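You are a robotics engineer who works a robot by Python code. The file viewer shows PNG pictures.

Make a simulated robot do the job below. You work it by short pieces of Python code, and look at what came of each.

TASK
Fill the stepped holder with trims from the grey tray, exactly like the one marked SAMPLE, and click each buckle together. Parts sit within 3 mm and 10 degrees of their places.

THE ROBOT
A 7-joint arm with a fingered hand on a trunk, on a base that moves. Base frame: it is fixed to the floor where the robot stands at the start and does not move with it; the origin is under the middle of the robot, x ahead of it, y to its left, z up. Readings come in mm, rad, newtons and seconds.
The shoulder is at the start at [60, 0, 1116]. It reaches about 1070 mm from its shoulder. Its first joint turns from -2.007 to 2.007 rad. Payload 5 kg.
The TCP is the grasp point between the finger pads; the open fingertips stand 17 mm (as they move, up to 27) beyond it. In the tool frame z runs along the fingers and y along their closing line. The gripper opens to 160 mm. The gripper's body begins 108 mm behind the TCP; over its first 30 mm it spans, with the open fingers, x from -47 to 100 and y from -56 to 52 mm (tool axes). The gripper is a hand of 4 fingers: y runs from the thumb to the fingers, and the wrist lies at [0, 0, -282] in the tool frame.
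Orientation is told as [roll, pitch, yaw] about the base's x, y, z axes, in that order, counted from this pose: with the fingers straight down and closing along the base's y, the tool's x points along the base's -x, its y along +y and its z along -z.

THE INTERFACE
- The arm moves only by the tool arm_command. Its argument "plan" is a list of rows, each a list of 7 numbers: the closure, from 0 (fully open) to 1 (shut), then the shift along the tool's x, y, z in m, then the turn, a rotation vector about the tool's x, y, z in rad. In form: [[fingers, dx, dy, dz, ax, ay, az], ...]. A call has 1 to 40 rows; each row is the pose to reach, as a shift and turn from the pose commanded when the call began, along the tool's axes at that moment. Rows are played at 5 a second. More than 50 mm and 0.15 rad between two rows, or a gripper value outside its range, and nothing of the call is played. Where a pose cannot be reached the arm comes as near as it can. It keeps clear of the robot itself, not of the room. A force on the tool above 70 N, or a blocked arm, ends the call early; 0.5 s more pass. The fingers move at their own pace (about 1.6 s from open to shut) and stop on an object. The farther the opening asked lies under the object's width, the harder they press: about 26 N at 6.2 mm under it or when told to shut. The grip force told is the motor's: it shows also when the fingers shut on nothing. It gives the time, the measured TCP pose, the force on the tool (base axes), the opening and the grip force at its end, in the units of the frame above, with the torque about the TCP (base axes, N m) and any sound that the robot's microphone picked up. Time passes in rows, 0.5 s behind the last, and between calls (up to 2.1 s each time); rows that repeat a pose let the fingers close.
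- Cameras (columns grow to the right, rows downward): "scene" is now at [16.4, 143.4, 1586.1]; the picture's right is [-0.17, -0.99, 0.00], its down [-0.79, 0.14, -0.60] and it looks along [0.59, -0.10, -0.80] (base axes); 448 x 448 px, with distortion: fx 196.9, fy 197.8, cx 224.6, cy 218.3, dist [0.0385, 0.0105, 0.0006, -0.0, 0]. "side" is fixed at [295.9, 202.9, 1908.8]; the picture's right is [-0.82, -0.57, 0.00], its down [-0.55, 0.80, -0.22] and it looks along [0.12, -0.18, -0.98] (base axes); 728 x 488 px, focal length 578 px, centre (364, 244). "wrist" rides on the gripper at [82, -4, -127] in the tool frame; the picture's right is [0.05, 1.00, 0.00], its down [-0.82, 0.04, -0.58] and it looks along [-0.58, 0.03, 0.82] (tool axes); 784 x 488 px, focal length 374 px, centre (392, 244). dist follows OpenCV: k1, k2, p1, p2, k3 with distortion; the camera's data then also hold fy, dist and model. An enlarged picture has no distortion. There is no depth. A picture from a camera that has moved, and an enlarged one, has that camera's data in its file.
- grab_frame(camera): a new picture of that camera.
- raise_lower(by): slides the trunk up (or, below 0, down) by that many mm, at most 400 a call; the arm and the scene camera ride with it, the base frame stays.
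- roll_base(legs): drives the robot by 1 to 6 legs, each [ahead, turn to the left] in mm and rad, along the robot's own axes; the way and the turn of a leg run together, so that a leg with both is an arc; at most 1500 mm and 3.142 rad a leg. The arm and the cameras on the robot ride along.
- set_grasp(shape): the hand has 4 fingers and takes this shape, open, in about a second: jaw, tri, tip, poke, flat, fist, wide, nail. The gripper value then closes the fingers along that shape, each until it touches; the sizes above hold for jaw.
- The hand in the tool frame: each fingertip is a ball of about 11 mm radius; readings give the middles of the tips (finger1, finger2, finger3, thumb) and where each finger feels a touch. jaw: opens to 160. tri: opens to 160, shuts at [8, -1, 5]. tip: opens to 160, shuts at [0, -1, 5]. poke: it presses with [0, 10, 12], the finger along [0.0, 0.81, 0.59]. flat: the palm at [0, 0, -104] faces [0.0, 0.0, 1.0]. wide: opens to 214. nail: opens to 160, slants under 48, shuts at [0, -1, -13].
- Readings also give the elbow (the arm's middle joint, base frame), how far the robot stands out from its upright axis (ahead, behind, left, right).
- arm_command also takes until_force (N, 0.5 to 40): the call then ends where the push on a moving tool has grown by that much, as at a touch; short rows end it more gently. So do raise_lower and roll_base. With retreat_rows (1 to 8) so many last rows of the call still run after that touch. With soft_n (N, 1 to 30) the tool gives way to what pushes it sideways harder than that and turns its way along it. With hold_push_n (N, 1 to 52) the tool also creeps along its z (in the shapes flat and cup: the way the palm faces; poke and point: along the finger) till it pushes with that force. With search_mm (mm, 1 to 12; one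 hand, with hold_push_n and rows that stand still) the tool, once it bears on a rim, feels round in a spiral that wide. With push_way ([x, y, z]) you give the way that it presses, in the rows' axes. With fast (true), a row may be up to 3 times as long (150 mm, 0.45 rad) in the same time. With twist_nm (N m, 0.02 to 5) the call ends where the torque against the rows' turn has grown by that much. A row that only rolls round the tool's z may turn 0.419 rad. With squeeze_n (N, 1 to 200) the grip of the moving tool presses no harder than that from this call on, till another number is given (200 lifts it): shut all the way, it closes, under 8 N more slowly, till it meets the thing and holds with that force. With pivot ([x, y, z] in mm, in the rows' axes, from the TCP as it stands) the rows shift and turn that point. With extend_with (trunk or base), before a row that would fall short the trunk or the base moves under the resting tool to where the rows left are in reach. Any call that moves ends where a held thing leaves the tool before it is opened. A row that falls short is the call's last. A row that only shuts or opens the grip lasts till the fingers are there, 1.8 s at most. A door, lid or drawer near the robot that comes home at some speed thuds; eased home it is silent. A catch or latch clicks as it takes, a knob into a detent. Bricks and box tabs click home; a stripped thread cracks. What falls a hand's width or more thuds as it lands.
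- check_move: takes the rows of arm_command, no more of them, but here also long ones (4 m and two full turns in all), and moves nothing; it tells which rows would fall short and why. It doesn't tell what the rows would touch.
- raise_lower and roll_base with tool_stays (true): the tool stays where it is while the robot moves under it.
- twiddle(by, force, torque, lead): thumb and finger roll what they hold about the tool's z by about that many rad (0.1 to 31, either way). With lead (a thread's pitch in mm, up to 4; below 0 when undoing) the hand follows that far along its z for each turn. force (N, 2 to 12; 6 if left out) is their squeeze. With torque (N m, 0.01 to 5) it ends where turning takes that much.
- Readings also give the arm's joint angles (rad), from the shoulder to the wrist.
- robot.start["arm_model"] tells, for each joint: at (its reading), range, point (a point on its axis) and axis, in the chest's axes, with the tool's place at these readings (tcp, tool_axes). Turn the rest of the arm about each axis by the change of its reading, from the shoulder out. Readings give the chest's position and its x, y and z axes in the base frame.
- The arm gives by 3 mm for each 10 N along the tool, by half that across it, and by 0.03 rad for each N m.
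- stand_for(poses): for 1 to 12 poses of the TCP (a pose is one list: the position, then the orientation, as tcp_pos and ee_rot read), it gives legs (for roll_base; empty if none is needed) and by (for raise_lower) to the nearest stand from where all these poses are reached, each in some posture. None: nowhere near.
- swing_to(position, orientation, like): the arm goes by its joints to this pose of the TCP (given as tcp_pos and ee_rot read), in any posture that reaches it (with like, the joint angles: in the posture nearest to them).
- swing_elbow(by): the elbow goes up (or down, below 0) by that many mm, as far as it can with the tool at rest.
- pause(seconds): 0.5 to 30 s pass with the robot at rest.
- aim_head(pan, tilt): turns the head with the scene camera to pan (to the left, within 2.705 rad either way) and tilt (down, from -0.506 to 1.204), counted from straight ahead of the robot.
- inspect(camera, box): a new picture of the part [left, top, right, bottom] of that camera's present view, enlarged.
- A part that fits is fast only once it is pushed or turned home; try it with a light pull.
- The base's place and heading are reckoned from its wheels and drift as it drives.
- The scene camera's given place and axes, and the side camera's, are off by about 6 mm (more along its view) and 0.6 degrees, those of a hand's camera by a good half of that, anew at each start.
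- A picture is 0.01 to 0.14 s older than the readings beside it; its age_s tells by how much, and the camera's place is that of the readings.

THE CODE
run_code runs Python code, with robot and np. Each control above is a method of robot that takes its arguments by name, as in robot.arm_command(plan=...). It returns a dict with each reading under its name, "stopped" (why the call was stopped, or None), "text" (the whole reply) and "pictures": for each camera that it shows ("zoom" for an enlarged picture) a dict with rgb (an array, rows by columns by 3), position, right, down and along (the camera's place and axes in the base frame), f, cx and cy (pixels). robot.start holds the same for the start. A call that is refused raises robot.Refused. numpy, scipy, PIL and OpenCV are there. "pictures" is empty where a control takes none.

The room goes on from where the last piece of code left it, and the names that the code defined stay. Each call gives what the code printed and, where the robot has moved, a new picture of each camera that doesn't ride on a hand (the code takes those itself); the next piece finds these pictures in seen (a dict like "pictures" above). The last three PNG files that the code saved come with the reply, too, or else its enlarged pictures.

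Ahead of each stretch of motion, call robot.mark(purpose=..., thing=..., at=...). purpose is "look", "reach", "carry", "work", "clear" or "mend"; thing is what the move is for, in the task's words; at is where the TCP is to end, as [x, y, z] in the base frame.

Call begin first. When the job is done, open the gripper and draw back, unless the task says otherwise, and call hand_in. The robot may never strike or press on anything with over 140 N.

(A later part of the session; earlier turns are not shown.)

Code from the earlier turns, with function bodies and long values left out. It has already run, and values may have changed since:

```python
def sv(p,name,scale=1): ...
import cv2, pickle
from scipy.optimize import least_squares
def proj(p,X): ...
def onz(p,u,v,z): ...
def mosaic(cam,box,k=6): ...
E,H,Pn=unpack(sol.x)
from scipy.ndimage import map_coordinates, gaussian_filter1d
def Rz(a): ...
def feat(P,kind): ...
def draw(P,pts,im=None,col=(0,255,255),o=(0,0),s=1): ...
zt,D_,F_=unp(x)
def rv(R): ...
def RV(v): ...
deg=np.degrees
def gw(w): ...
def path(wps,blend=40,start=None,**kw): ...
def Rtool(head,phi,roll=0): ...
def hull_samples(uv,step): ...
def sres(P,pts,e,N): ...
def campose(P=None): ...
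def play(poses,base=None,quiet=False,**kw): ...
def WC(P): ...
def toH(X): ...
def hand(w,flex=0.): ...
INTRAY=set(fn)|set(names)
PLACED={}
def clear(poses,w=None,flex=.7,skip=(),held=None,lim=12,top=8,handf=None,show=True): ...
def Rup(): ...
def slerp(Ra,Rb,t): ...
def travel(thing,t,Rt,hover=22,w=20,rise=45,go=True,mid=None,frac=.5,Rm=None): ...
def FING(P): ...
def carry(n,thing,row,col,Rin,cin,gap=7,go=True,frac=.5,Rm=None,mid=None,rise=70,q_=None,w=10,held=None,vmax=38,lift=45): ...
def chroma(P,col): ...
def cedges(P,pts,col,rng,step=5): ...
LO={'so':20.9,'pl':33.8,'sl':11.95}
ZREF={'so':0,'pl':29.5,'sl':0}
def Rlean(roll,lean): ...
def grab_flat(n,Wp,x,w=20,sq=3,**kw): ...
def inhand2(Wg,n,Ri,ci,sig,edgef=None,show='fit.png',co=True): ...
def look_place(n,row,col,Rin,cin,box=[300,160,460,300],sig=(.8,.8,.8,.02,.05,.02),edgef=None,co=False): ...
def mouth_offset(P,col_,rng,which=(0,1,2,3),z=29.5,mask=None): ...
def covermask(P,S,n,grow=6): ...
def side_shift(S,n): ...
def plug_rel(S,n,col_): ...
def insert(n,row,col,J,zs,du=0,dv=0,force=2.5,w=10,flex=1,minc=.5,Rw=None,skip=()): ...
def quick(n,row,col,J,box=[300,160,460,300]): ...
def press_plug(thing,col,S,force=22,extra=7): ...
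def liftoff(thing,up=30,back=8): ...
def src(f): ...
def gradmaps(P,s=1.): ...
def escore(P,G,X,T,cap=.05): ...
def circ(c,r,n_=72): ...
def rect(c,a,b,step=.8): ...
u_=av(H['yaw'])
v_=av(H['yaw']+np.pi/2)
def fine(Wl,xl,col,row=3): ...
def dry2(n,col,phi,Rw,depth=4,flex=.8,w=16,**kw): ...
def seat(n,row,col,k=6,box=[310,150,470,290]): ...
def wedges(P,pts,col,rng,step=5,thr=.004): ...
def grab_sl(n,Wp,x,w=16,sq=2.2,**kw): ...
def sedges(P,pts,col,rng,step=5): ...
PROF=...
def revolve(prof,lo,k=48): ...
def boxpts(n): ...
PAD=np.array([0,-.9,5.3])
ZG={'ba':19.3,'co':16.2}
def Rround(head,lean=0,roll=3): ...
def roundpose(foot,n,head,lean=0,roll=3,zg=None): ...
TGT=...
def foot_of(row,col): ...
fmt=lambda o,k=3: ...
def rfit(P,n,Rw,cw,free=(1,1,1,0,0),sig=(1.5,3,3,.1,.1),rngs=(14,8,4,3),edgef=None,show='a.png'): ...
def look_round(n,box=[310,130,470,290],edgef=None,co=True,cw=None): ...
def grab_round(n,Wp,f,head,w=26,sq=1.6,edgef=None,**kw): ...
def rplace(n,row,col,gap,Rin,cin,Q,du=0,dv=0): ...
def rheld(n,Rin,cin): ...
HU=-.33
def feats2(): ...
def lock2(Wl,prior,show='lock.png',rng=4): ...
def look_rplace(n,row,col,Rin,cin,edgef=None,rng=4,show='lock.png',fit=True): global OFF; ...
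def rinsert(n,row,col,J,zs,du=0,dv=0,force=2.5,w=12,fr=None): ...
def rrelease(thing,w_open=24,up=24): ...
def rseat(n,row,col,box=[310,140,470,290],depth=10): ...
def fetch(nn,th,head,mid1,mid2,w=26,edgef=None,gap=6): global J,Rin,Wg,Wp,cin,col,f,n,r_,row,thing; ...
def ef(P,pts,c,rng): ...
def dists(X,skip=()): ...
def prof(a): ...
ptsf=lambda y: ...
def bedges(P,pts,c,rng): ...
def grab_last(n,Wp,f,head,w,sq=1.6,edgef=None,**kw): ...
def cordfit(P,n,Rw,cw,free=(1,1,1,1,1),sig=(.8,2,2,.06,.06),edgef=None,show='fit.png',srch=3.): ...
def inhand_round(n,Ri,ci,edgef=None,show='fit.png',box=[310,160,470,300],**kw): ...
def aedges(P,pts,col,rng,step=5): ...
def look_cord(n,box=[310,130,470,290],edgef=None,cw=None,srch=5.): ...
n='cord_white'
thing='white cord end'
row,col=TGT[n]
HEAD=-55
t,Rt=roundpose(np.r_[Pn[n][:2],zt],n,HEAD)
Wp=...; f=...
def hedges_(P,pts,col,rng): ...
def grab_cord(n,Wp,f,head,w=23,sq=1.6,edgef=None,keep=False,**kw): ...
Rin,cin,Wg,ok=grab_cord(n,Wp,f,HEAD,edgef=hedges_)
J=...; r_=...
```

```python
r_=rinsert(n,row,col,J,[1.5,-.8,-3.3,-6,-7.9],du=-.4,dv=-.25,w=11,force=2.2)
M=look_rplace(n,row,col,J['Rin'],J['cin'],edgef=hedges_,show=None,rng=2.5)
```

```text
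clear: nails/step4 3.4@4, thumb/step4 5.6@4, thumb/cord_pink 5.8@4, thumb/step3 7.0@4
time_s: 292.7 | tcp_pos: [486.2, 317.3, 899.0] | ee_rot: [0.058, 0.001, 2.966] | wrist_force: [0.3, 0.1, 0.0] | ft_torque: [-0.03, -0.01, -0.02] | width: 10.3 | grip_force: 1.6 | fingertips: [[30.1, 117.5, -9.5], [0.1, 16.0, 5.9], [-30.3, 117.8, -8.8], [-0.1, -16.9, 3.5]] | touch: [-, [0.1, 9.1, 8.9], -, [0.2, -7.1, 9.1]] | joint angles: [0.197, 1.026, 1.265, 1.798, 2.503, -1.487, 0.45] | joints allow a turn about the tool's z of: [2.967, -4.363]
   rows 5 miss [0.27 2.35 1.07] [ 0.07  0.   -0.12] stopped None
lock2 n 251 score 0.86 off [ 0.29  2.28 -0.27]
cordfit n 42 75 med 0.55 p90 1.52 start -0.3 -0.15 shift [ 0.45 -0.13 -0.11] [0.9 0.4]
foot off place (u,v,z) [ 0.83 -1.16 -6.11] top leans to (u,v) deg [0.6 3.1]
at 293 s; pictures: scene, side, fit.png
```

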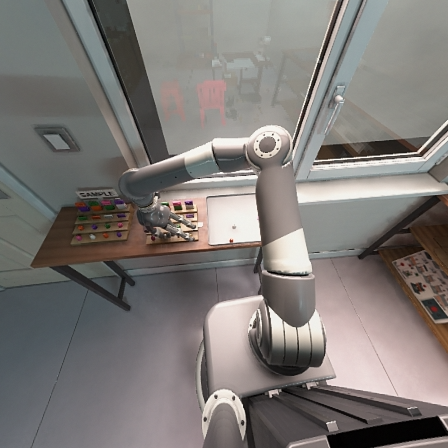

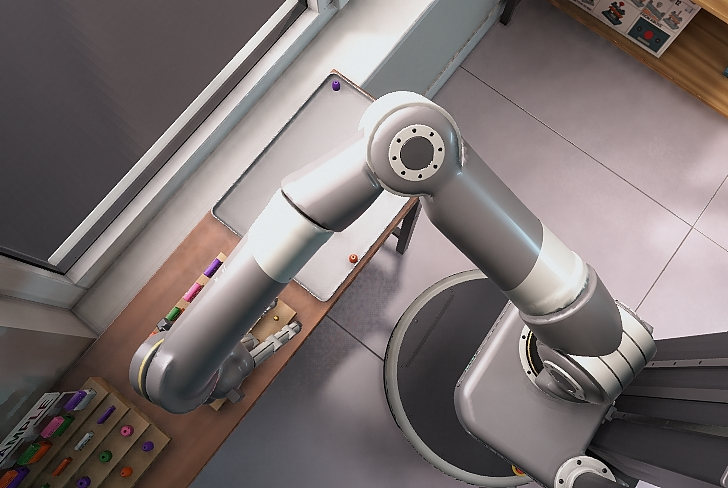

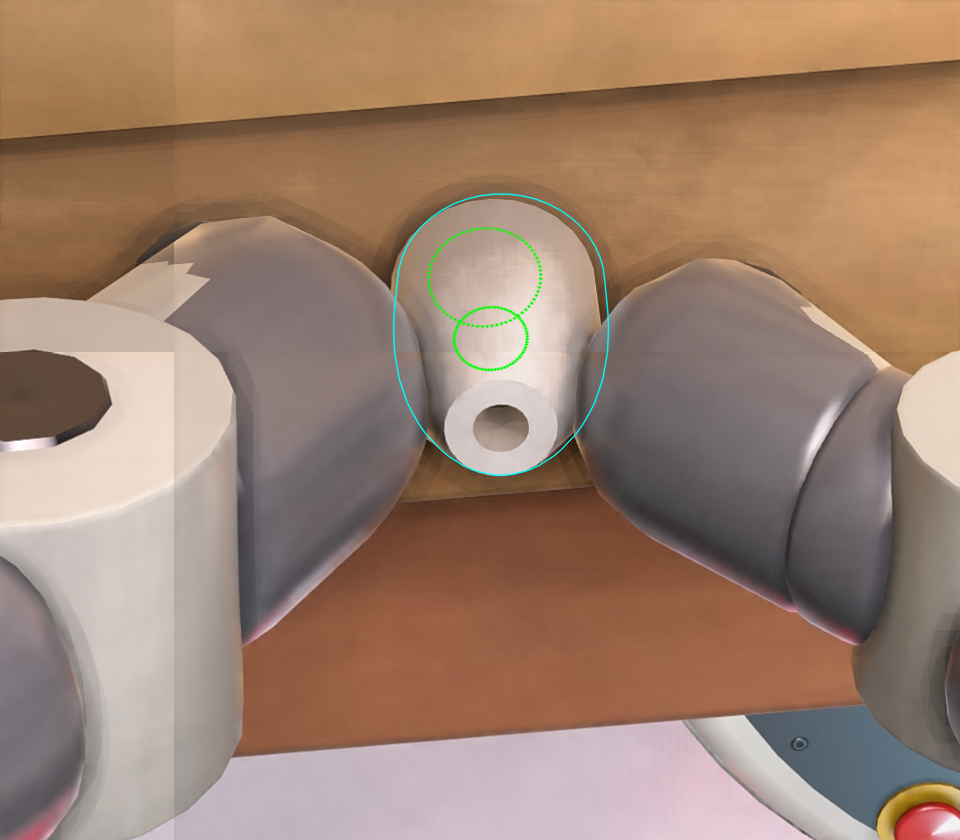

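```python
PLACED[n]=(row,col);r_=rrelease(thing,w_open=20);print(r_.get('heard'));rseat(n,row,col,depth=0)
n='cord_orange';thing='orange cord end';row,col=TGT[n];HEAD=-6;ZG['co']=16.
t,Rt=roundpose(np.r_[Pn[n][:2],zt],n,HEAD)
r_=travel(thing,t,Rt,w=21,hover=20,mid=[455,170,950])
if r_: Wp,f=look_cord(n)
```

```text
rows 4 miss [-0.13  1.03 -0.08] [ 0.02 -0.1   0.  ] stopped None
None
lock2 n 253 score 0.9 off [-0.64  3.38 -0.99]
  clear: thumb/cord_orange 11.7@9
   10 every row is in reach
time_s: 297.1 | tcp_pos: [432.5, 43.5, 907.0] | ee_rot: [0.053, -0.001, 3.035] | wrist_force: [0.0, -0.5, 0.8] | ft_torque: [0.03, -0.01, -0.02] | width: 19.7 | grip_force: 0.0 | fingertips: [[29.8, 122.8, -13.0], [-0.4, 19.8, 6.8], [-29.8, 122.6, -15.1], [-0.8, -22.8, 3.5]] | joint angles: [1.063, 1.016, 1.548, 2.32, 2.393, -1.471, 0.136] | joints allow a turn about the tool's z of: [3.665, -4.014]
   rows 10 miss [3.23 0.06 1.12] [-0.03  0.06 -0.11] stopped None
cordfit n 141 80 med 0.49 p90 1.25 start 1.0 1.0 shift [-0.75 -0.03  0.39] []
  foot [427.    45.11 862.49] from map [-2.33  1.05 -2.05]
at 297 s; pictures: scene, side, seat.png, a.png
```

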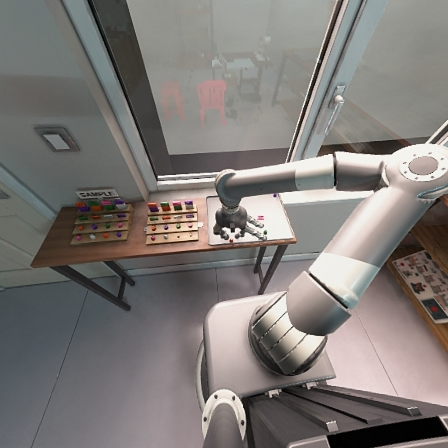

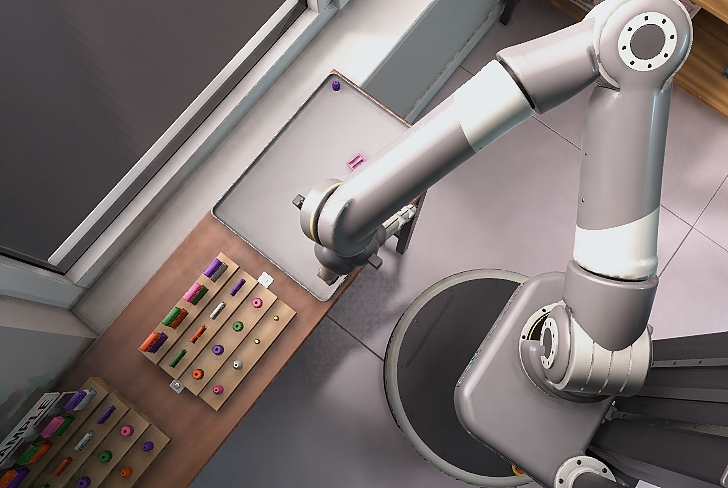

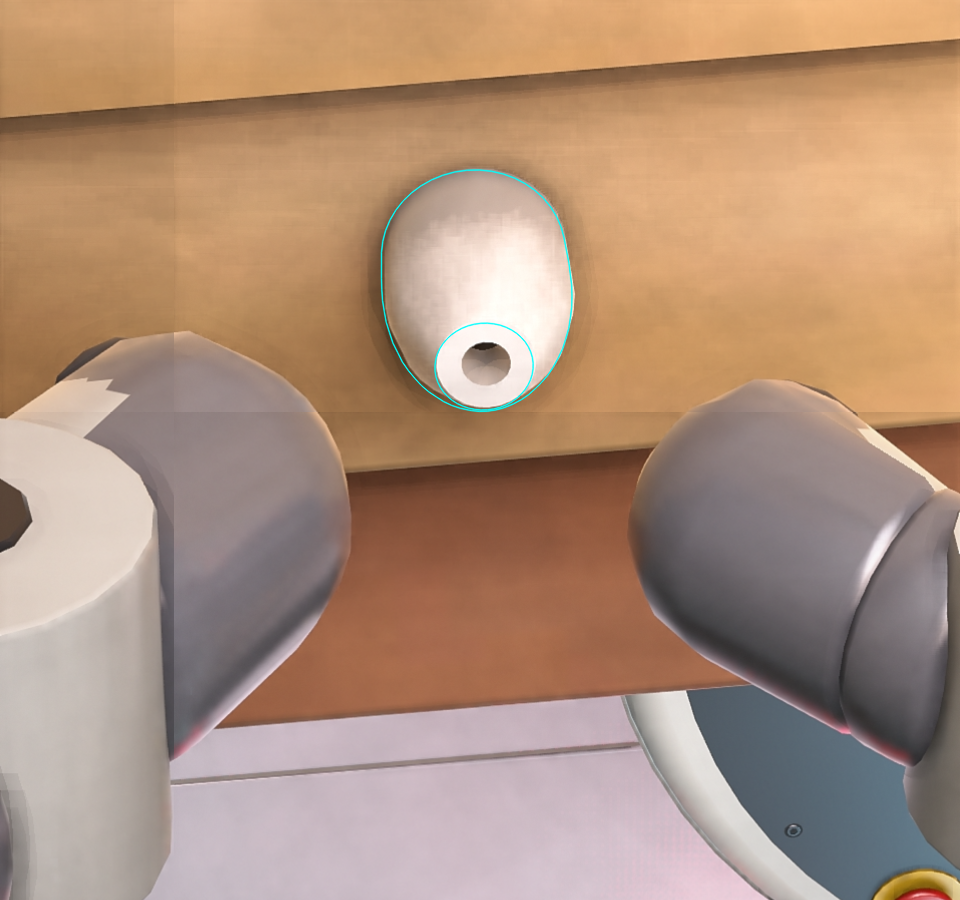

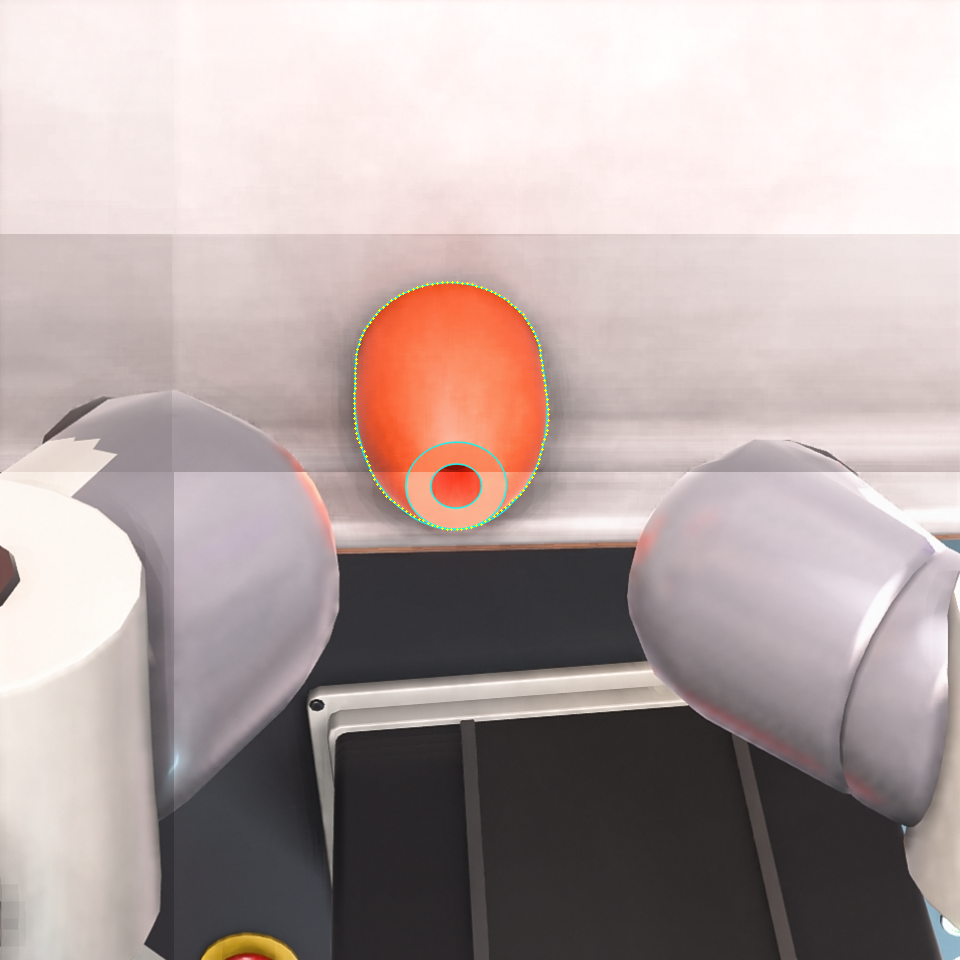

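```python
P=WC(Wp)
for uv in[(350,548),(630,541)]:print('rim outer top',((onz(P,*uv,f[2]+10)-f)@Rz(H['yaw'])).round(1))
print('model gap',toH(Pn[n])[0][0]+114)
for hd in(-4,-6,-8):
  for dx in(0,.8):
    t,Rt=roundpose(np.r_[Pn[n][:2],zt]+u_*dx,n,hd);print(hd,dx,end='');clear([(t,Rt,1)],w=21,flex=0,skip=(n,'table','trayfloor'),top=4)
t,Rt=roundpose(np.r_[Pn[n][:2],zt],n,-6);clear([(t,Rt,1)],w=11,flex=.7,skip=(n,'table','trayfloor'))
```

```text
rim outer top [-11.7   8.8  10. ]
rim outer top [-11.7 -15.1  10. ]
model gap 11.646727752890826
-4 0  clear: thumb/rim_f 0.5@0, finger/rim_f 2.3@0, nails/rim_f 3.5@0
-4 0.8  clear: thumb/rim_f 1.2@0, finger/rim_f 3.0@0, nails/rim_f 4.3@0
-6 0  clear: thumb/rim_f 1.2@0, finger/rim_f 1.7@0, nails/rim_f 2.7@0
-6 0.8  clear: thumb/rim_f 1.9@0, finger/rim_f 2.3@0, nails/rim_f 3.5@0
-8 0  clear: finger/rim_f 1.0@0, thumb/rim_f 1.9@0, nails/rim_f 2.0@0
-8 0.8  clear: finger/rim_f 1.7@0, thumb/rim_f 2.7@0, nails/rim_f 2.8@0
  clear: thumb/rim_f 1.1@0, finger/rim_f 1.7@0, nails/rim_f 3.0@0
at 297 s; pictures: none, as the robot has not moved
```

```python
HEAD=-6.5;p,R=campose(Wp);t,Rt=roundpose(f+u_*1.4,n,HEAD);t2=t+[0,0,9];g=gw(21)
r_=play([(p+(t2-p)*[a,a,b],slerp(R,Rt,a),g) for a,b in[(.7,.25),(1,.65),(1,1)]],(p,R))
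Wp,f=look_cord(n,box=[310,160,470,300],cw=f+[0,0,10],srch=3.5);p,R=campose(Wp);t,Rt=roundpose(f+u_*1.4,n,HEAD);print('to go (u,v,z)',((t-p)@Rz(H['yaw'])).round(2),deg(rv(Rt@R.T)).round(2))
```

```text
time_s: 298.0 | tcp_pos: [429.4, 43.4, 891.9] | ee_rot: [0.055, 0.001, 3.036] | wrist_force: [-0.3, -0.1, -0.5] | ft_torque: [0.01, 0.04, -0.02] | width: 19.7 | grip_force: 0.0 | fingertips: [[29.8, 122.8, -13.0], [-0.4, 19.8, 6.8], [-29.8, 122.6, -15.1], [-0.8, -22.8, 3.5]] | joint angles: [1.047, 1.042, 1.52, 2.332, 2.349, -1.463, 0.159] | joints allow a turn about the tool's z of: [3.665, -4.014]
   rows 3 miss [ 1.07 -1.   -0.93] [-0.16 -0.04  0.45] stopped None
cordfit n 153 78 med 0.49 p90 1.27 start -1.1 1.0 shift [ 0.45  0.03 -0.3 ] []
  foot [426.24  44.08 862.94] from map [-3.1   0.02 -1.6 ]
to go (u,v,z) [ 0.03  0.6  -8.75] [ 0.08 -0.08 -0.32]
at 298 s; pictures: scene, side, a.png
```

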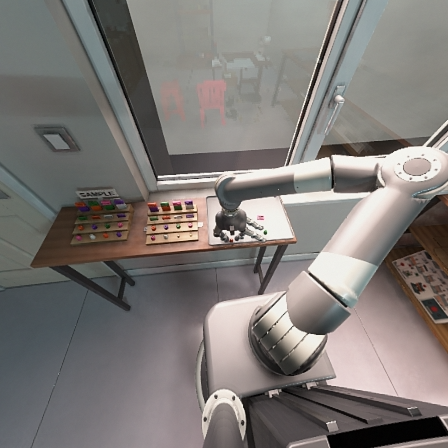

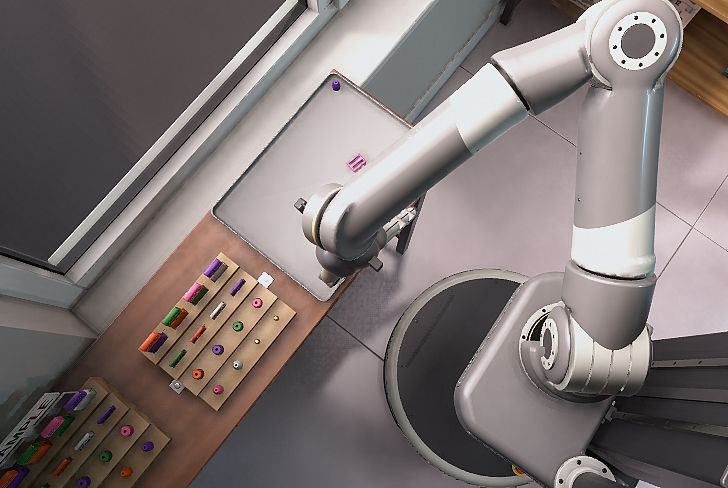

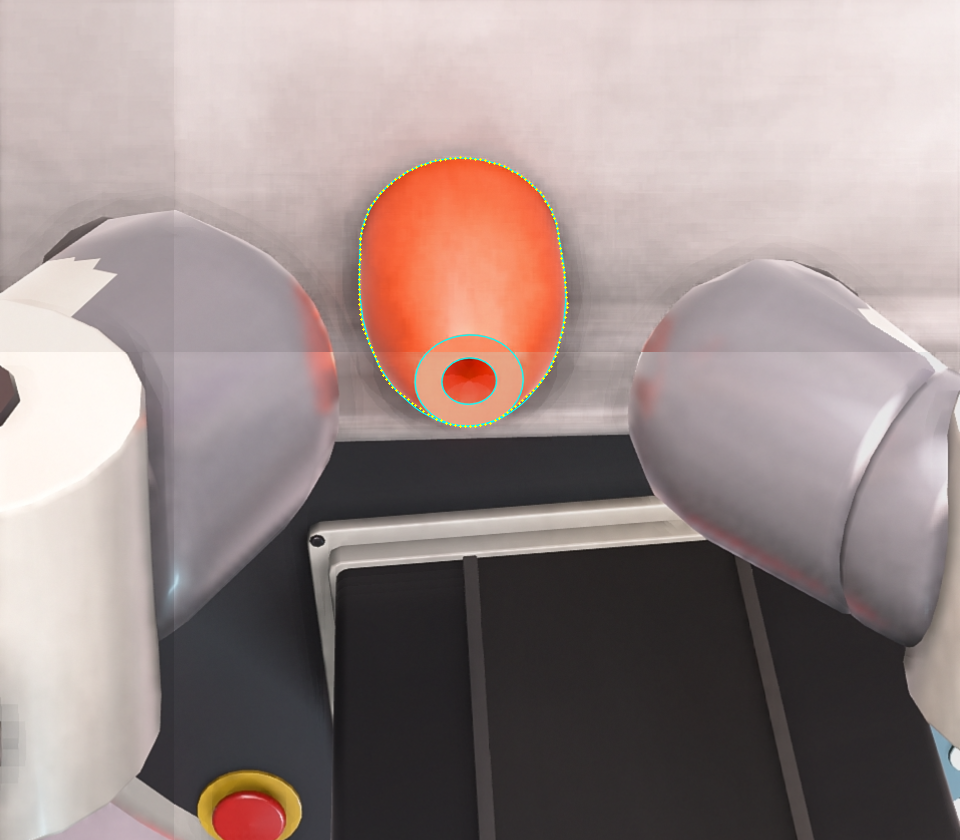

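```python
Rin,cin,Wg,ok=grab_cord(n,Wp,f+u_*1.3,HEAD,w=21,keep=True);print(ok)
```

```text
time_s: 299.6 | tcp_pos: [428.7, 45.3, 884.2] | ee_rot: [0.053, 0.001, 3.035] | wrist_force: [1.6, -0.1, 0.8] | mean force: [0.66, 0.44, 1.26] | ft_torque: [0.01, 0.02, -0.02] | width: 9.6 | grip_force: 1.5 | fingertips: [[30.4, 122.1, -11.5], [0.1, 15.6, 7.3], [-29.8, 122.6, -15.1], [-0.1, -19.1, 4.7]] | touch: [-, [-2.1, 9.0, 9.8], -, [-4.4, -14.1, 11.7]] | joint angles: [1.038, 1.051, 1.499, 2.335, 2.323, -1.449, 0.164] | joints allow a turn about the tool's z of: [3.665, -4.014]
   rows 5 miss [ 1.23  1.91 -0.09] [ 0.04 -0.13  0.07] stopped None
cordfit n 95 76 med 0.5 p90 1.15 start -0.75 1.5 shift [-0.37 -0.    0.32] [0.3 0.1]
  in hand [-1.82 -0.39 11.71] plan [ 0.01 -1.22 11.29] tilt 0.3 touch
True
at 300 s; pictures: scene, side, g.png
```

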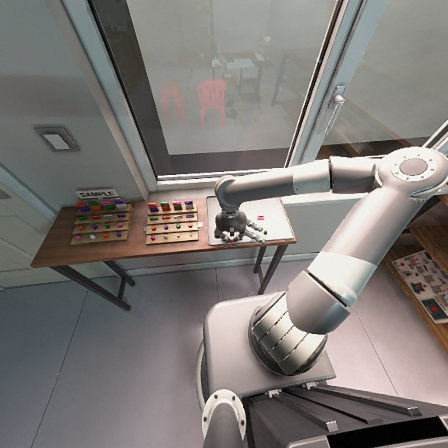

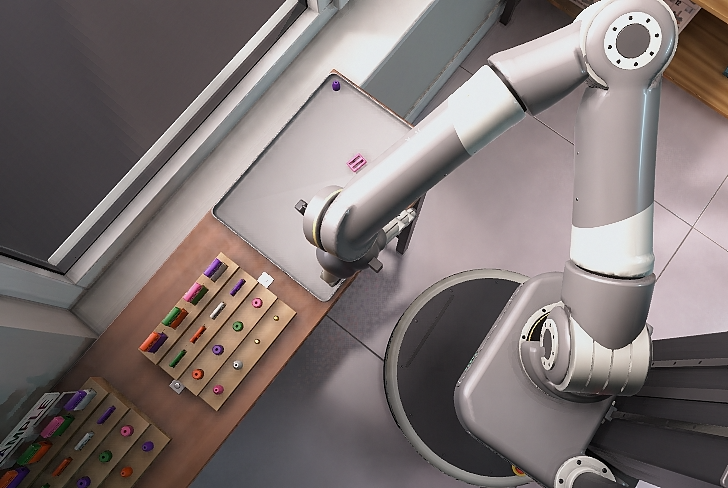

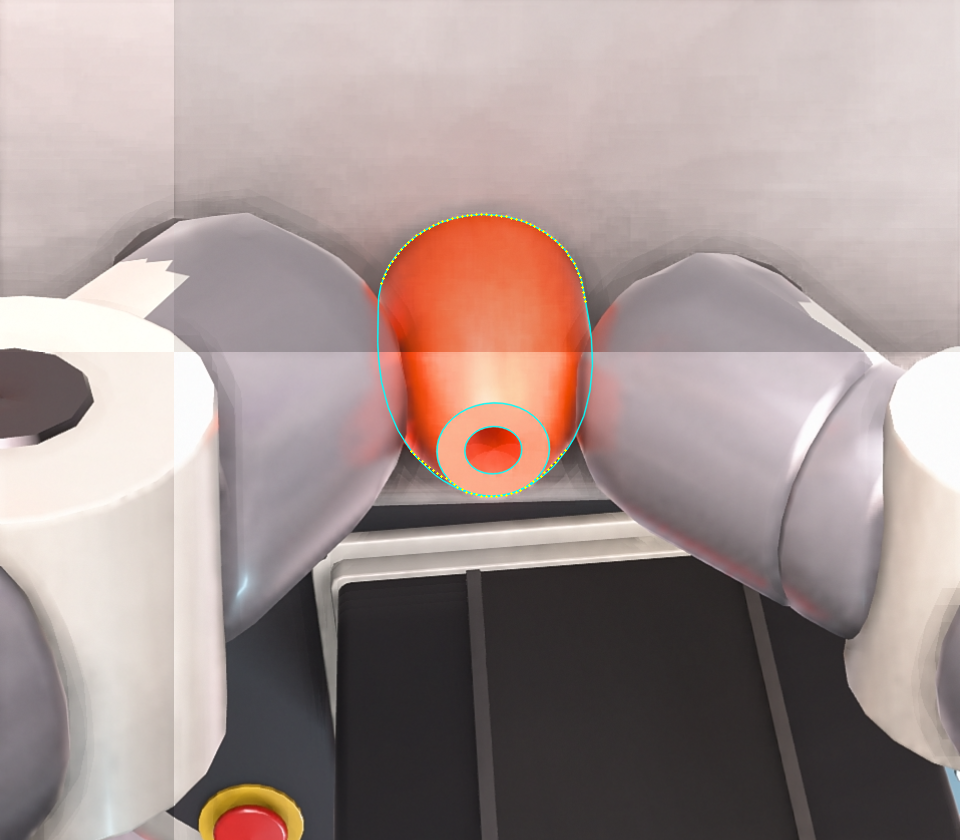

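```python
print(n,row,col,cin)
OFF=np.array([-.5,2.8,-.3]); q_=rplace(n,row,col,5,Rin,cin,Rround(-10),du=HU)
r_=carry(n,thing,row,col,Rin,cin,q_=q_,mid=[455,160,945],held=rheld(n,Rin,cin),w=11,lift=40,vmax=42)
if r_ is not None:
    J=look_rplace(n,row,col,Rin,cin,show='lock.png')
```

```text
cord_orange 4 2 [-1.822 -0.395 11.711]
  clear: > 12
   9 every row is in reach
time_s: 301.0 | tcp_pos: [440.9, 105.3, 935.5] | ee_rot: [0.052, -0.006, 3.016] | wrist_force: [0.7, 1.4, 0.6] | ft_torque: [-0.08, 0.07, 0.01] | width: 0.9 | grip_force: 1.9 | fingertips: [[29.7, 121.1, -11.3], [-0.5, 11.0, 6.2], [-29.7, 124.8, -14.7], [0.2, -13.4, 4.3]] | joint angles: [0.897, 0.955, 1.562, 2.231, 2.503, -1.489, 0.222] | joints allow a turn about the tool's z of: [3.316, -4.189] | stopped in row 5: the held thing left the tool; the commanded pose is now the measured one
   rows 9 miss [ -42.82 -159.6    25.49] [0.07 0.34 2.8 ] stopped stopped in row 5: the held thing left the tool; the commanded pose is now the measured one
lock2 n 96 score 0.91 off [-1.73  2.17 -1.77]
cordfit n 14 40 med 1.19 p90 3.45 start -0.45 3.0 shift [-0.01  0.02  0.31] [3.3 2.6]
foot off place (u,v,z) [ -37.65 -163.27   30.99] top leans to (u,v) deg [3.8 2.6]
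at 301 s; pictures: scene, side, lock.png, fit.png
```

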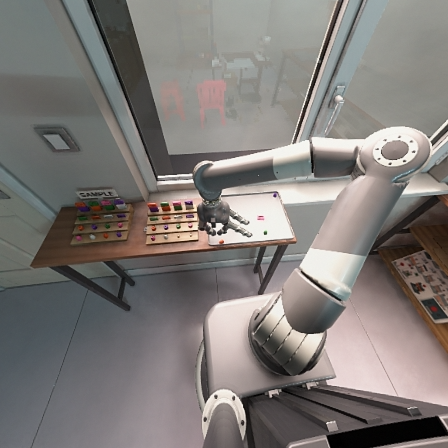

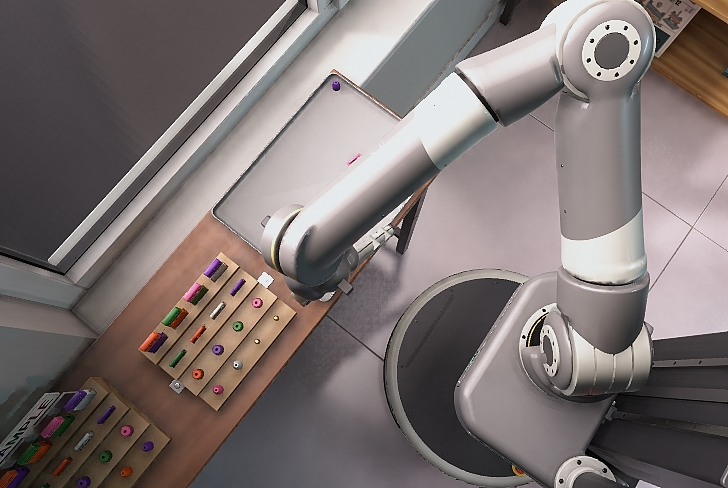

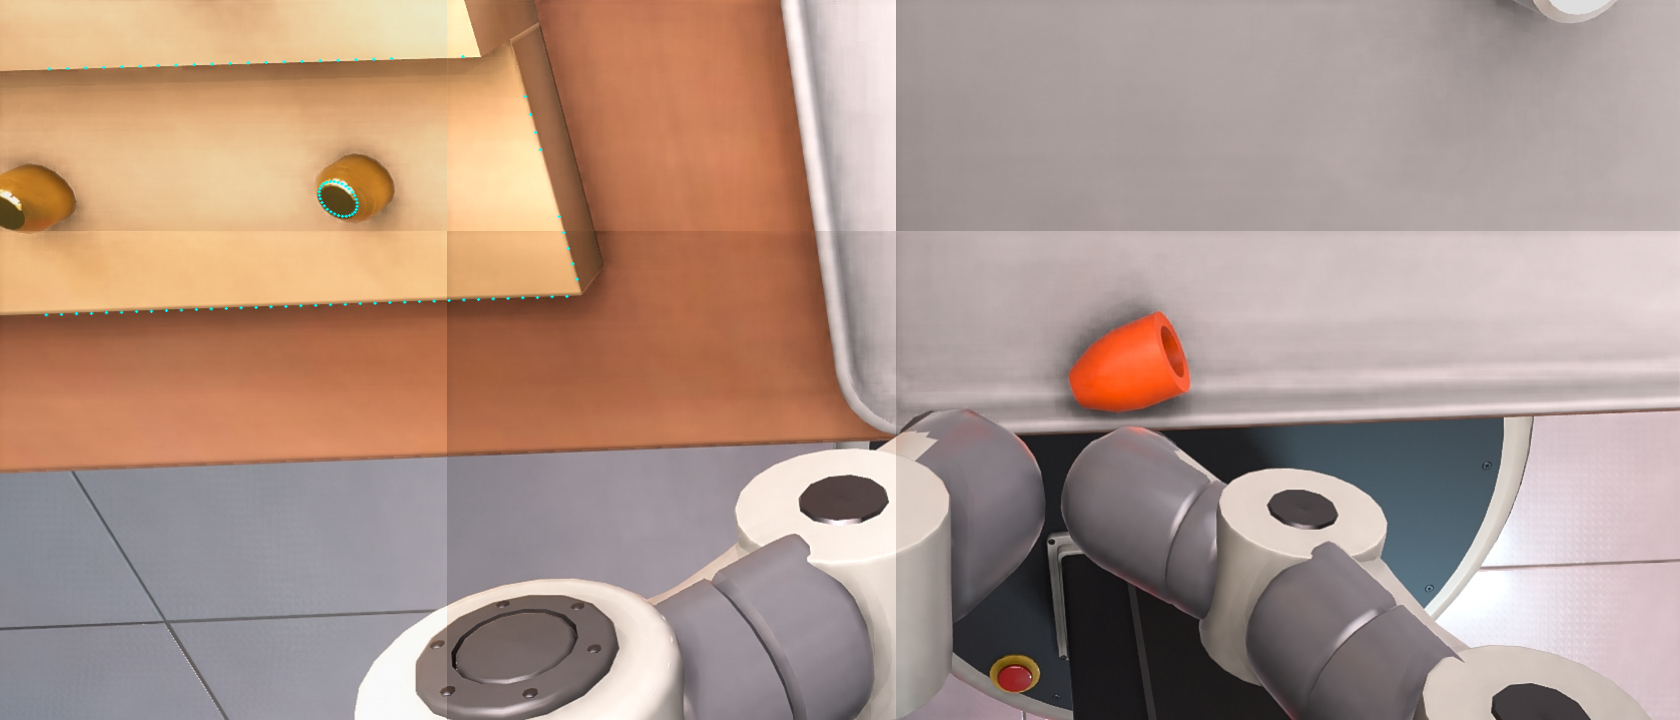

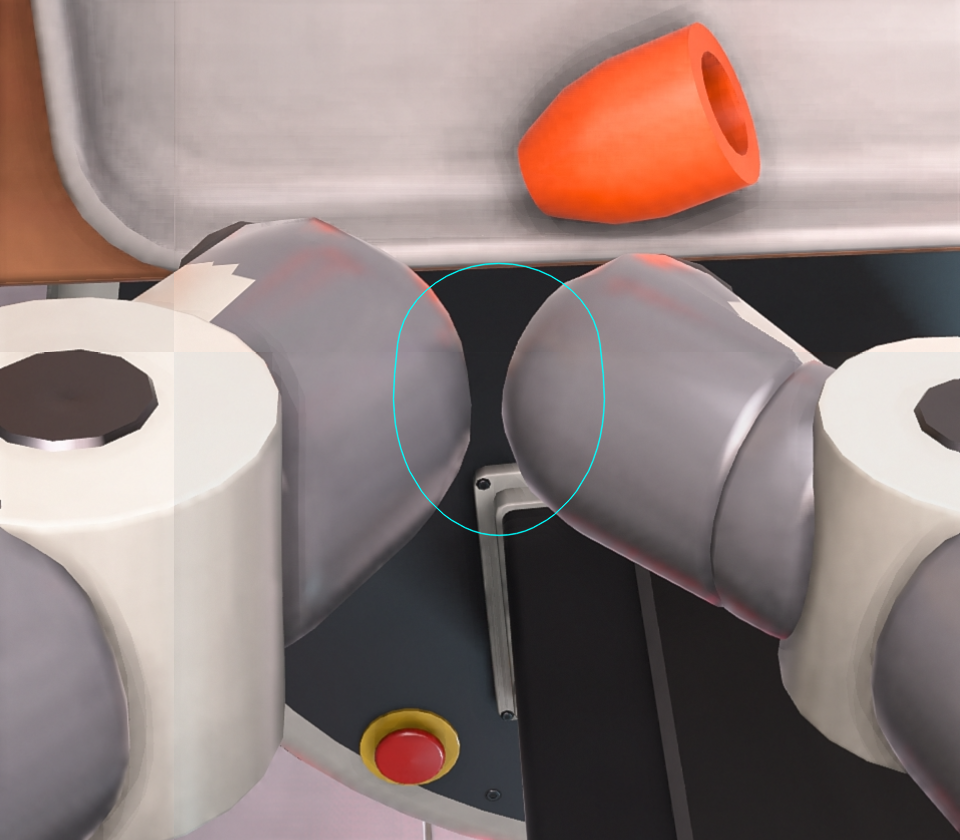

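```python
INTRAY.add('cord_orange')
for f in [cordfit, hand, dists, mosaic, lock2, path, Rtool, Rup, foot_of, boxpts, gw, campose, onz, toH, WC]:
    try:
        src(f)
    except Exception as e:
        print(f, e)
print('PAD',PAD,'PROF',PROF,'ZREF',ZREF,'LO',LO,'H',H,'u',u_,'v',v_)
Wg=mosaic('wrist',[330,130,490,250],k=6);sv(Wg['rgb'],'a.png')
W0=robot.grab_frame(camera='wrist')['pictures']['wrist'];sv(W0['rgb'],'b.png')
```

```text
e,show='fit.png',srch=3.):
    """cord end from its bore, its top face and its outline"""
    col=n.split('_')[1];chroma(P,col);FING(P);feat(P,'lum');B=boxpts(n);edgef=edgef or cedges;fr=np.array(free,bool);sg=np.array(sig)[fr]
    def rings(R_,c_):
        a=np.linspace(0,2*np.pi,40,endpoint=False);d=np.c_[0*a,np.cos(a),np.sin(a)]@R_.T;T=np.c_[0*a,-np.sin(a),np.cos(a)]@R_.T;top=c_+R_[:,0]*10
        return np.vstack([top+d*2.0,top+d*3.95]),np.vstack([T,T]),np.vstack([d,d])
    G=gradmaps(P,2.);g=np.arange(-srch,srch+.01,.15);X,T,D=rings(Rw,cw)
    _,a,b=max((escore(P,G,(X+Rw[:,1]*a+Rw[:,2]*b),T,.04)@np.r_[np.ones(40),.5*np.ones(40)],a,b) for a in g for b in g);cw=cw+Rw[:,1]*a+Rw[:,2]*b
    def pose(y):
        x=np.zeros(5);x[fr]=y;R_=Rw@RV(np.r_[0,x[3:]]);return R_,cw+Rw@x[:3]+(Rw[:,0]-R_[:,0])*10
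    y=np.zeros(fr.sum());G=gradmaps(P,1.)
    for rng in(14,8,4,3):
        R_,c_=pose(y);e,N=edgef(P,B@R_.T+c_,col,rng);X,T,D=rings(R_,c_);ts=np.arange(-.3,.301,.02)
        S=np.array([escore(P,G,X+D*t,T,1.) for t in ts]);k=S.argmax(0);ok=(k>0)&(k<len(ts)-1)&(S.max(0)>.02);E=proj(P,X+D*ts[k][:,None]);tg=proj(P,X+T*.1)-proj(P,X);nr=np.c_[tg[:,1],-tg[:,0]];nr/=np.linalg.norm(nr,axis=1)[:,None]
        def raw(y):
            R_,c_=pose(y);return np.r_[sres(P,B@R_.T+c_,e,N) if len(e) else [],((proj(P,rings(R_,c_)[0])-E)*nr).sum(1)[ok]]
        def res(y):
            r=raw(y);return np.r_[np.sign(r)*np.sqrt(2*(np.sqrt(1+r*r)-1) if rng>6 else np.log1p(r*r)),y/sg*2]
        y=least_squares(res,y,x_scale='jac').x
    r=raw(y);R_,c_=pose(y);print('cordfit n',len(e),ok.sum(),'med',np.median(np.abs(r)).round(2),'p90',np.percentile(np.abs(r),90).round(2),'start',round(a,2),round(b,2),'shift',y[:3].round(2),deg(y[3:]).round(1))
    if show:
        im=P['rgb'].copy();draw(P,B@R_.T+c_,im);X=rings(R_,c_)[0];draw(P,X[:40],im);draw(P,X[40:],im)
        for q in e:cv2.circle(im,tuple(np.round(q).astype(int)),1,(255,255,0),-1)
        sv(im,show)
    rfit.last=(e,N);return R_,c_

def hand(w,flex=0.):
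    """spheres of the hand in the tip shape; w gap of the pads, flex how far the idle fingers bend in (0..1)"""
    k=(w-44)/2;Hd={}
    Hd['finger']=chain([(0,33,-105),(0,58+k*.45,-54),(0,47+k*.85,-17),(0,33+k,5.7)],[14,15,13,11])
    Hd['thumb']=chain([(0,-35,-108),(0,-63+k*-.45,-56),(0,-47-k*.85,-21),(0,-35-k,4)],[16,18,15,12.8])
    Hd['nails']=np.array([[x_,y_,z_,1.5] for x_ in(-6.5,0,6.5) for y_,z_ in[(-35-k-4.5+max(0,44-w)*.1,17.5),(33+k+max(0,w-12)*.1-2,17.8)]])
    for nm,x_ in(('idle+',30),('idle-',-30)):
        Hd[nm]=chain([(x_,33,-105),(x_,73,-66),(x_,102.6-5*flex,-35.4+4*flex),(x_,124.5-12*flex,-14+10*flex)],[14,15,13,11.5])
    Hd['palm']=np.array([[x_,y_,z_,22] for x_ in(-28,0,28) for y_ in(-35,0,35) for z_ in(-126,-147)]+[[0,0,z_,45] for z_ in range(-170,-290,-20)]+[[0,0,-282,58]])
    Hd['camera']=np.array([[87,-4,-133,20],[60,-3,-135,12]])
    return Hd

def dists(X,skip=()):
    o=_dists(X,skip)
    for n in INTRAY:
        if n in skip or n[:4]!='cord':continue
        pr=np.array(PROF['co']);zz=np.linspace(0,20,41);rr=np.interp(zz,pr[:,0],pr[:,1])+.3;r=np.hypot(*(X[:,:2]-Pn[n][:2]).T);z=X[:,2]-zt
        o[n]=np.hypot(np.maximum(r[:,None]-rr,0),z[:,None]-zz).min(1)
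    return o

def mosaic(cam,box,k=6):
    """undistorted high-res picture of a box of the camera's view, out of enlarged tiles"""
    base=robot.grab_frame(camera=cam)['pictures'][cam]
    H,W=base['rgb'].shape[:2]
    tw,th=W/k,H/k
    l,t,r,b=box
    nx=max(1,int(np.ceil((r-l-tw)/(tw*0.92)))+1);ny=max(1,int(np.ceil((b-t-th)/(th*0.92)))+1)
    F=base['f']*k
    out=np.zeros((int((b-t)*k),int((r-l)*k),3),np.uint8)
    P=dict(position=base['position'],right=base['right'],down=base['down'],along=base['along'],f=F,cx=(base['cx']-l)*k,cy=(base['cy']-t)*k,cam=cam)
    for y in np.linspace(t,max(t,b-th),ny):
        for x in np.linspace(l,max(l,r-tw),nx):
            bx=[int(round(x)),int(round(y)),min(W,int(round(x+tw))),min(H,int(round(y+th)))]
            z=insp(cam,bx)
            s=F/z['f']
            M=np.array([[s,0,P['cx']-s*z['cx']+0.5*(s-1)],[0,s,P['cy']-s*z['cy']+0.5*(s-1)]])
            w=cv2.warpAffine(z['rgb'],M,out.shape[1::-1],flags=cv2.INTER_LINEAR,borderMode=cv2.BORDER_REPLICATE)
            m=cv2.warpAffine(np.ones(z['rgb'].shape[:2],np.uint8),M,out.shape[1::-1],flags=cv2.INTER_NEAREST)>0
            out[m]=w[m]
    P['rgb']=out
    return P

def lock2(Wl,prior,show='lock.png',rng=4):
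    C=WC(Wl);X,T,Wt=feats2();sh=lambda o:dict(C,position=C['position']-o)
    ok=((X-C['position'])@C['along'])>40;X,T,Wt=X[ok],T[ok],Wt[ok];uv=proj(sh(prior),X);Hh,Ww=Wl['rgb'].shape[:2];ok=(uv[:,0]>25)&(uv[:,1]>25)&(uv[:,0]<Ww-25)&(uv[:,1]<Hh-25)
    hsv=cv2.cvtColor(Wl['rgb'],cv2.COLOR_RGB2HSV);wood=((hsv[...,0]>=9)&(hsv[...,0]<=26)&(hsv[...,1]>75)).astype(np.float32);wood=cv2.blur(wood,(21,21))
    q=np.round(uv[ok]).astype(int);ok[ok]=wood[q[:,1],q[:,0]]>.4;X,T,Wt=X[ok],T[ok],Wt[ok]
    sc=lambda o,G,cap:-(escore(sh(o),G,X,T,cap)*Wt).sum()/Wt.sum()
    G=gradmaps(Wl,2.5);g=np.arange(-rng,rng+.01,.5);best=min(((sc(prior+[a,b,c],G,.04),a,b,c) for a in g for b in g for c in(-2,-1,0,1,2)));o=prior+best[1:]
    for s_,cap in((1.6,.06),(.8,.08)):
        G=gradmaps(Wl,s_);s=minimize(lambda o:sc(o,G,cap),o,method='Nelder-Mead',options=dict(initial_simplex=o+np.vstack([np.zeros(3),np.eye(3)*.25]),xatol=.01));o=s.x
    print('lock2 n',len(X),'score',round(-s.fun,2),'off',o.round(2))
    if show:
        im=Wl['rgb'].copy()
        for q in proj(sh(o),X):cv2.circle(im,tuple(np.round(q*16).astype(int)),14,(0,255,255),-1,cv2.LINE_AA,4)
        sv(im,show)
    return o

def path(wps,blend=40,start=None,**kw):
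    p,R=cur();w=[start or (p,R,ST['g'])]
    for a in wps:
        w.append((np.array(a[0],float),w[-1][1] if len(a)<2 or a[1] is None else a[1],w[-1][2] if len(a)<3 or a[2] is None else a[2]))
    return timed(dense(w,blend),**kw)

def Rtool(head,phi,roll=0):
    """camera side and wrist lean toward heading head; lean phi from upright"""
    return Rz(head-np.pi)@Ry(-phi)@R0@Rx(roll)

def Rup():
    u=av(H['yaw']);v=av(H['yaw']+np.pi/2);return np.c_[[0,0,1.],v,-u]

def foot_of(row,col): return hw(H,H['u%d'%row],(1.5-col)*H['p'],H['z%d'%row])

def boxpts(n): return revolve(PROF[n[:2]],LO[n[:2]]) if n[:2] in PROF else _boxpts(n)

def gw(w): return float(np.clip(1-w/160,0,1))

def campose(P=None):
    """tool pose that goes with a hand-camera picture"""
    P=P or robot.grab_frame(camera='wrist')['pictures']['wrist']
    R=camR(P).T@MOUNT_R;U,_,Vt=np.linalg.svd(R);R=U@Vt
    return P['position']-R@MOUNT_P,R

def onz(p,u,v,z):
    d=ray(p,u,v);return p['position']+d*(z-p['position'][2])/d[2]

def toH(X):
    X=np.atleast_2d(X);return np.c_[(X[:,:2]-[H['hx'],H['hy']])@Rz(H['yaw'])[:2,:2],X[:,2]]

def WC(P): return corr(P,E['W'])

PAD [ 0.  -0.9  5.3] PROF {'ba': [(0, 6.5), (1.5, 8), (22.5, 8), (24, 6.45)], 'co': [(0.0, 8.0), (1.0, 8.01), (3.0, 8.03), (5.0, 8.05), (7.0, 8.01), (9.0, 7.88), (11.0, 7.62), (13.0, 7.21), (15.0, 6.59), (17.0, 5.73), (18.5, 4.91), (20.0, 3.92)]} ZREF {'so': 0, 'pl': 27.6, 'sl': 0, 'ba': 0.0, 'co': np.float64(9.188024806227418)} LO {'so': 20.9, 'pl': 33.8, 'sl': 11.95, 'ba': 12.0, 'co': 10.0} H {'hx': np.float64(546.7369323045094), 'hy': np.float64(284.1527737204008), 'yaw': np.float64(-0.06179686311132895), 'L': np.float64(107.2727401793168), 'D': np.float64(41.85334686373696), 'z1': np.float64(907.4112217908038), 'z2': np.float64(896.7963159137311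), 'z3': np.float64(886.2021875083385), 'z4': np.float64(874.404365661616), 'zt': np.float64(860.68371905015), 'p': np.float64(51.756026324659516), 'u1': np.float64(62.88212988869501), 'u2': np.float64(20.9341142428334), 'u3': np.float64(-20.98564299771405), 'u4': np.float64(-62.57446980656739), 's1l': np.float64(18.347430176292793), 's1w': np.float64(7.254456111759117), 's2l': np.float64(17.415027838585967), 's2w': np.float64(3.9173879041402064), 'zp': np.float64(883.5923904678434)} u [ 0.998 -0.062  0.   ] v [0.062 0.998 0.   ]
at 301 s; pictures: a.png, b.png
```

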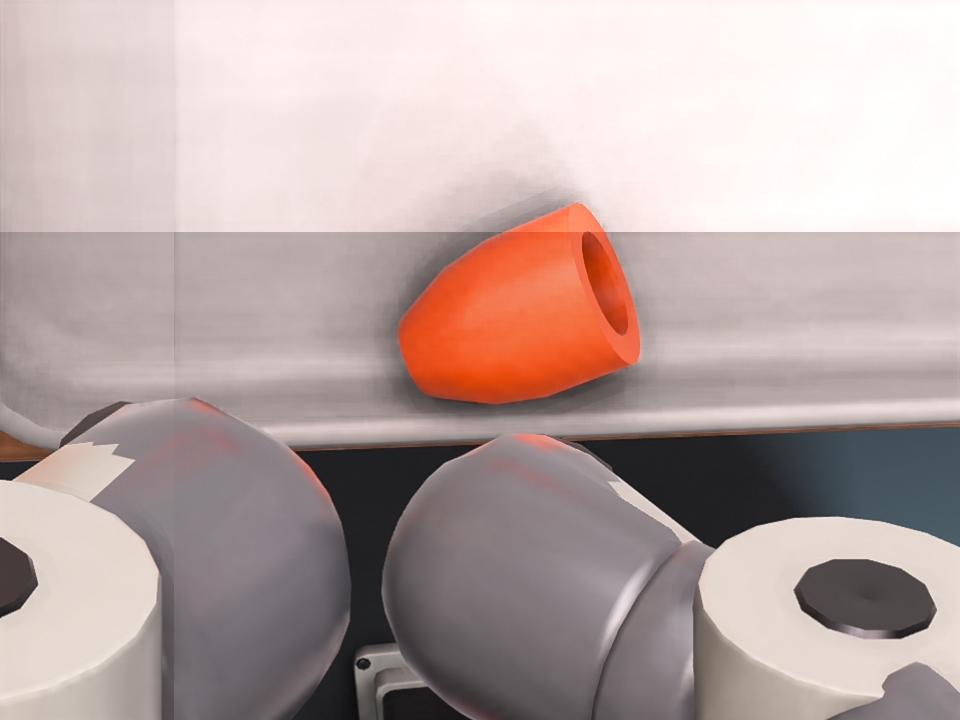

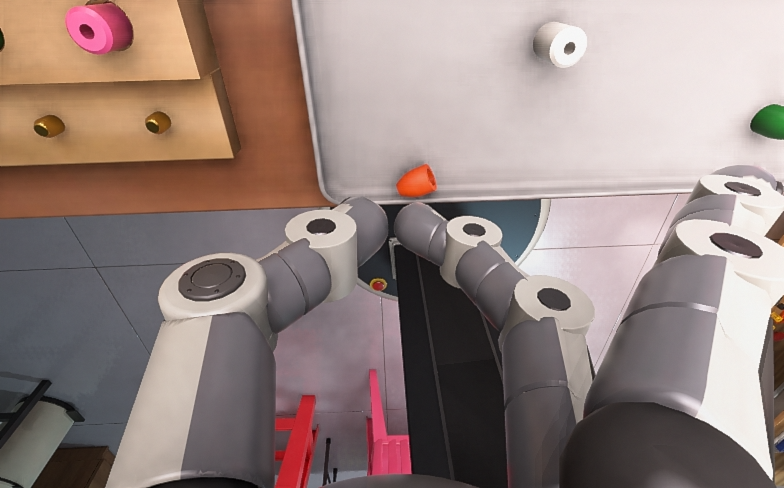

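```python
n='cord_orange'
Wl=mosaic('wrist',[40,60,600,300],k=3);o=lock2(Wl,OFF,show=None,rng=2);print(o)
Wg=mosaic('wrist',[330,130,490,250],k=6);C=WC(Wg);L=dict(C,position=C['position']-o)
nose=onz(L,410,365,zt+8);mouth=onz(L,605,283,zt+8);print(nose,mouth,np.linalg.norm(nose-mouth))
def Rlie(yaw,pitch=0):
    a=np.array([np.cos(yaw)*np.cos(pitch),np.sin(yaw)*np.cos(pitch),np.sin(pitch)]);b=np.array([-np.sin(yaw),np.cos(yaw),0]);return np.c_[a,b,np.cross(a,b)]
def liefit(P,n,Rw,cw,sig=(3,3,3,.2,.2),show='a.png',rngs=(20,12,8,4,3),rb=4.5):
    col=n.split('_')[1];chroma(P,col);FING(P);feat(P,'lum');B=boxpts(n);sg=np.array(sig)
    a=np.linspace(0,2*np.pi,40,endpoint=False)
    def pose(y):return Rw@RV(np.r_[0,y[3:5]]),cw+Rw@y[:3]
    def rings(R_,c_):
        d=np.c_[0*a,np.cos(a),np.sin(a)]@R_.T;T=np.c_[0*a,-np.sin(a),np.cos(a)]@R_.T;b=c_-R_[:,0]*10
        return np.vstack([b+d*rb,b+d*8.]),np.vstack([T,T]),np.vstack([d,d])
    y=np.zeros(5);G=gradmaps(P,1.)
    for rng in rngs:
        R_,c_=pose(y);e,N=cedges(P,B@R_.T+c_,col,rng);X,T,D=rings(R_,c_)
        vis=(P['position']-(c_-R_[:,0]*10))@(-R_[:,0])>8 and rng<10
        if vis:
            ts=np.arange(-.8,.801,.02)*rng/8;S=np.array([escore(P,G,X+D*t,T,1.) for t in ts]);k=S.argmax(0);ok=(k>0)&(k<len(ts)-1)&(S.max(0)>.01);E_=proj(P,X+D*ts[k][:,None]);tg=proj(P,X+T*.1)-proj(P,X);nr=np.c_[tg[:,1],-tg[:,0]];nr/=np.linalg.norm(nr,axis=1)[:,None]
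        def raw(y):
            R_,c_=pose(y);return np.r_[sres(P,B@R_.T+c_,e,N),((proj(P,rings(R_,c_)[0])-E_)*nr).sum(1)[ok] if vis else []]
        def res(y):
            r=raw(y);return np.r_[np.sign(r)*np.sqrt(2*(np.sqrt(1+r*r)-1) if rng>6 else np.log1p(r*r)),y/sg*1.5]
        y=least_squares(res,y,x_scale='jac').x
    r=raw(y);R_,c_=pose(y);print('liefit n',len(e),len(r)-len(e),'med',np.median(np.abs(r)).round(2),'p90',np.percentile(np.abs(r),90).round(2),'c',c_.round(2),'yaw',deg(np.arctan2(R_[1,0],R_[0,0])).round(1),'pitch',deg(np.arcsin(R_[2,0])).round(1))
    if show:
        im=P['rgb'].copy();draw(P,B@R_.T+c_,im);X=rings(R_,c_)[0];draw(P,X[:40],im);draw(P,X[40:],im)
        for q in e:cv2.circle(im,tuple(np.round(q).astype(int)),1,(255,255,0),-1)
        sv(im,show)
    return R_,c_
d=nose-mouth
Rl,cl=liefit(L,n,Rlie(np.arctan2(d[1],d[0])),(nose+mouth)/2)
print(toH(cl),cl[2]-zt)
for px in [(100,443),(450,432),(700,424),(950,416)]:
    print(px,toH(onz(L,*px,zt+10)).round(1))
for px in [(450,442),(700,434),(950,425)]:
    print(px,toH(onz(L,*px,zt+9)).round(1))
```

```text
lock2 n 105 score 0.92 off [-1.74  2.2  -1.81]
[-1.739  2.195 -1.811]
[427.112  97.047 872.545] [433.788  78.171 872.545] 20.021914753096485
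liefit n 140 41 med 0.26 p90 1.0 c [429.84  87.19 870.61] yaw 113.7 pitch -11.3
[[-104.513 -203.807  870.611]] 6.065493778468181
(100, 443) [[-113.9 -164.1  874.5]]
(450, 432) [[-114.2 -197.8  874.5]]
(700, 424) [[-114.4 -222.2  874.5]]
(950, 416) [[-114.6 -246.7  874.5]]
(450, 442) [[-115.9 -197.9  873.5]]
(700, 434) [[-116.1 -222.5  873.5]]
(950, 425) [[-116.2 -247.2  873.5]]
at 301 s; pictures: a.png
```

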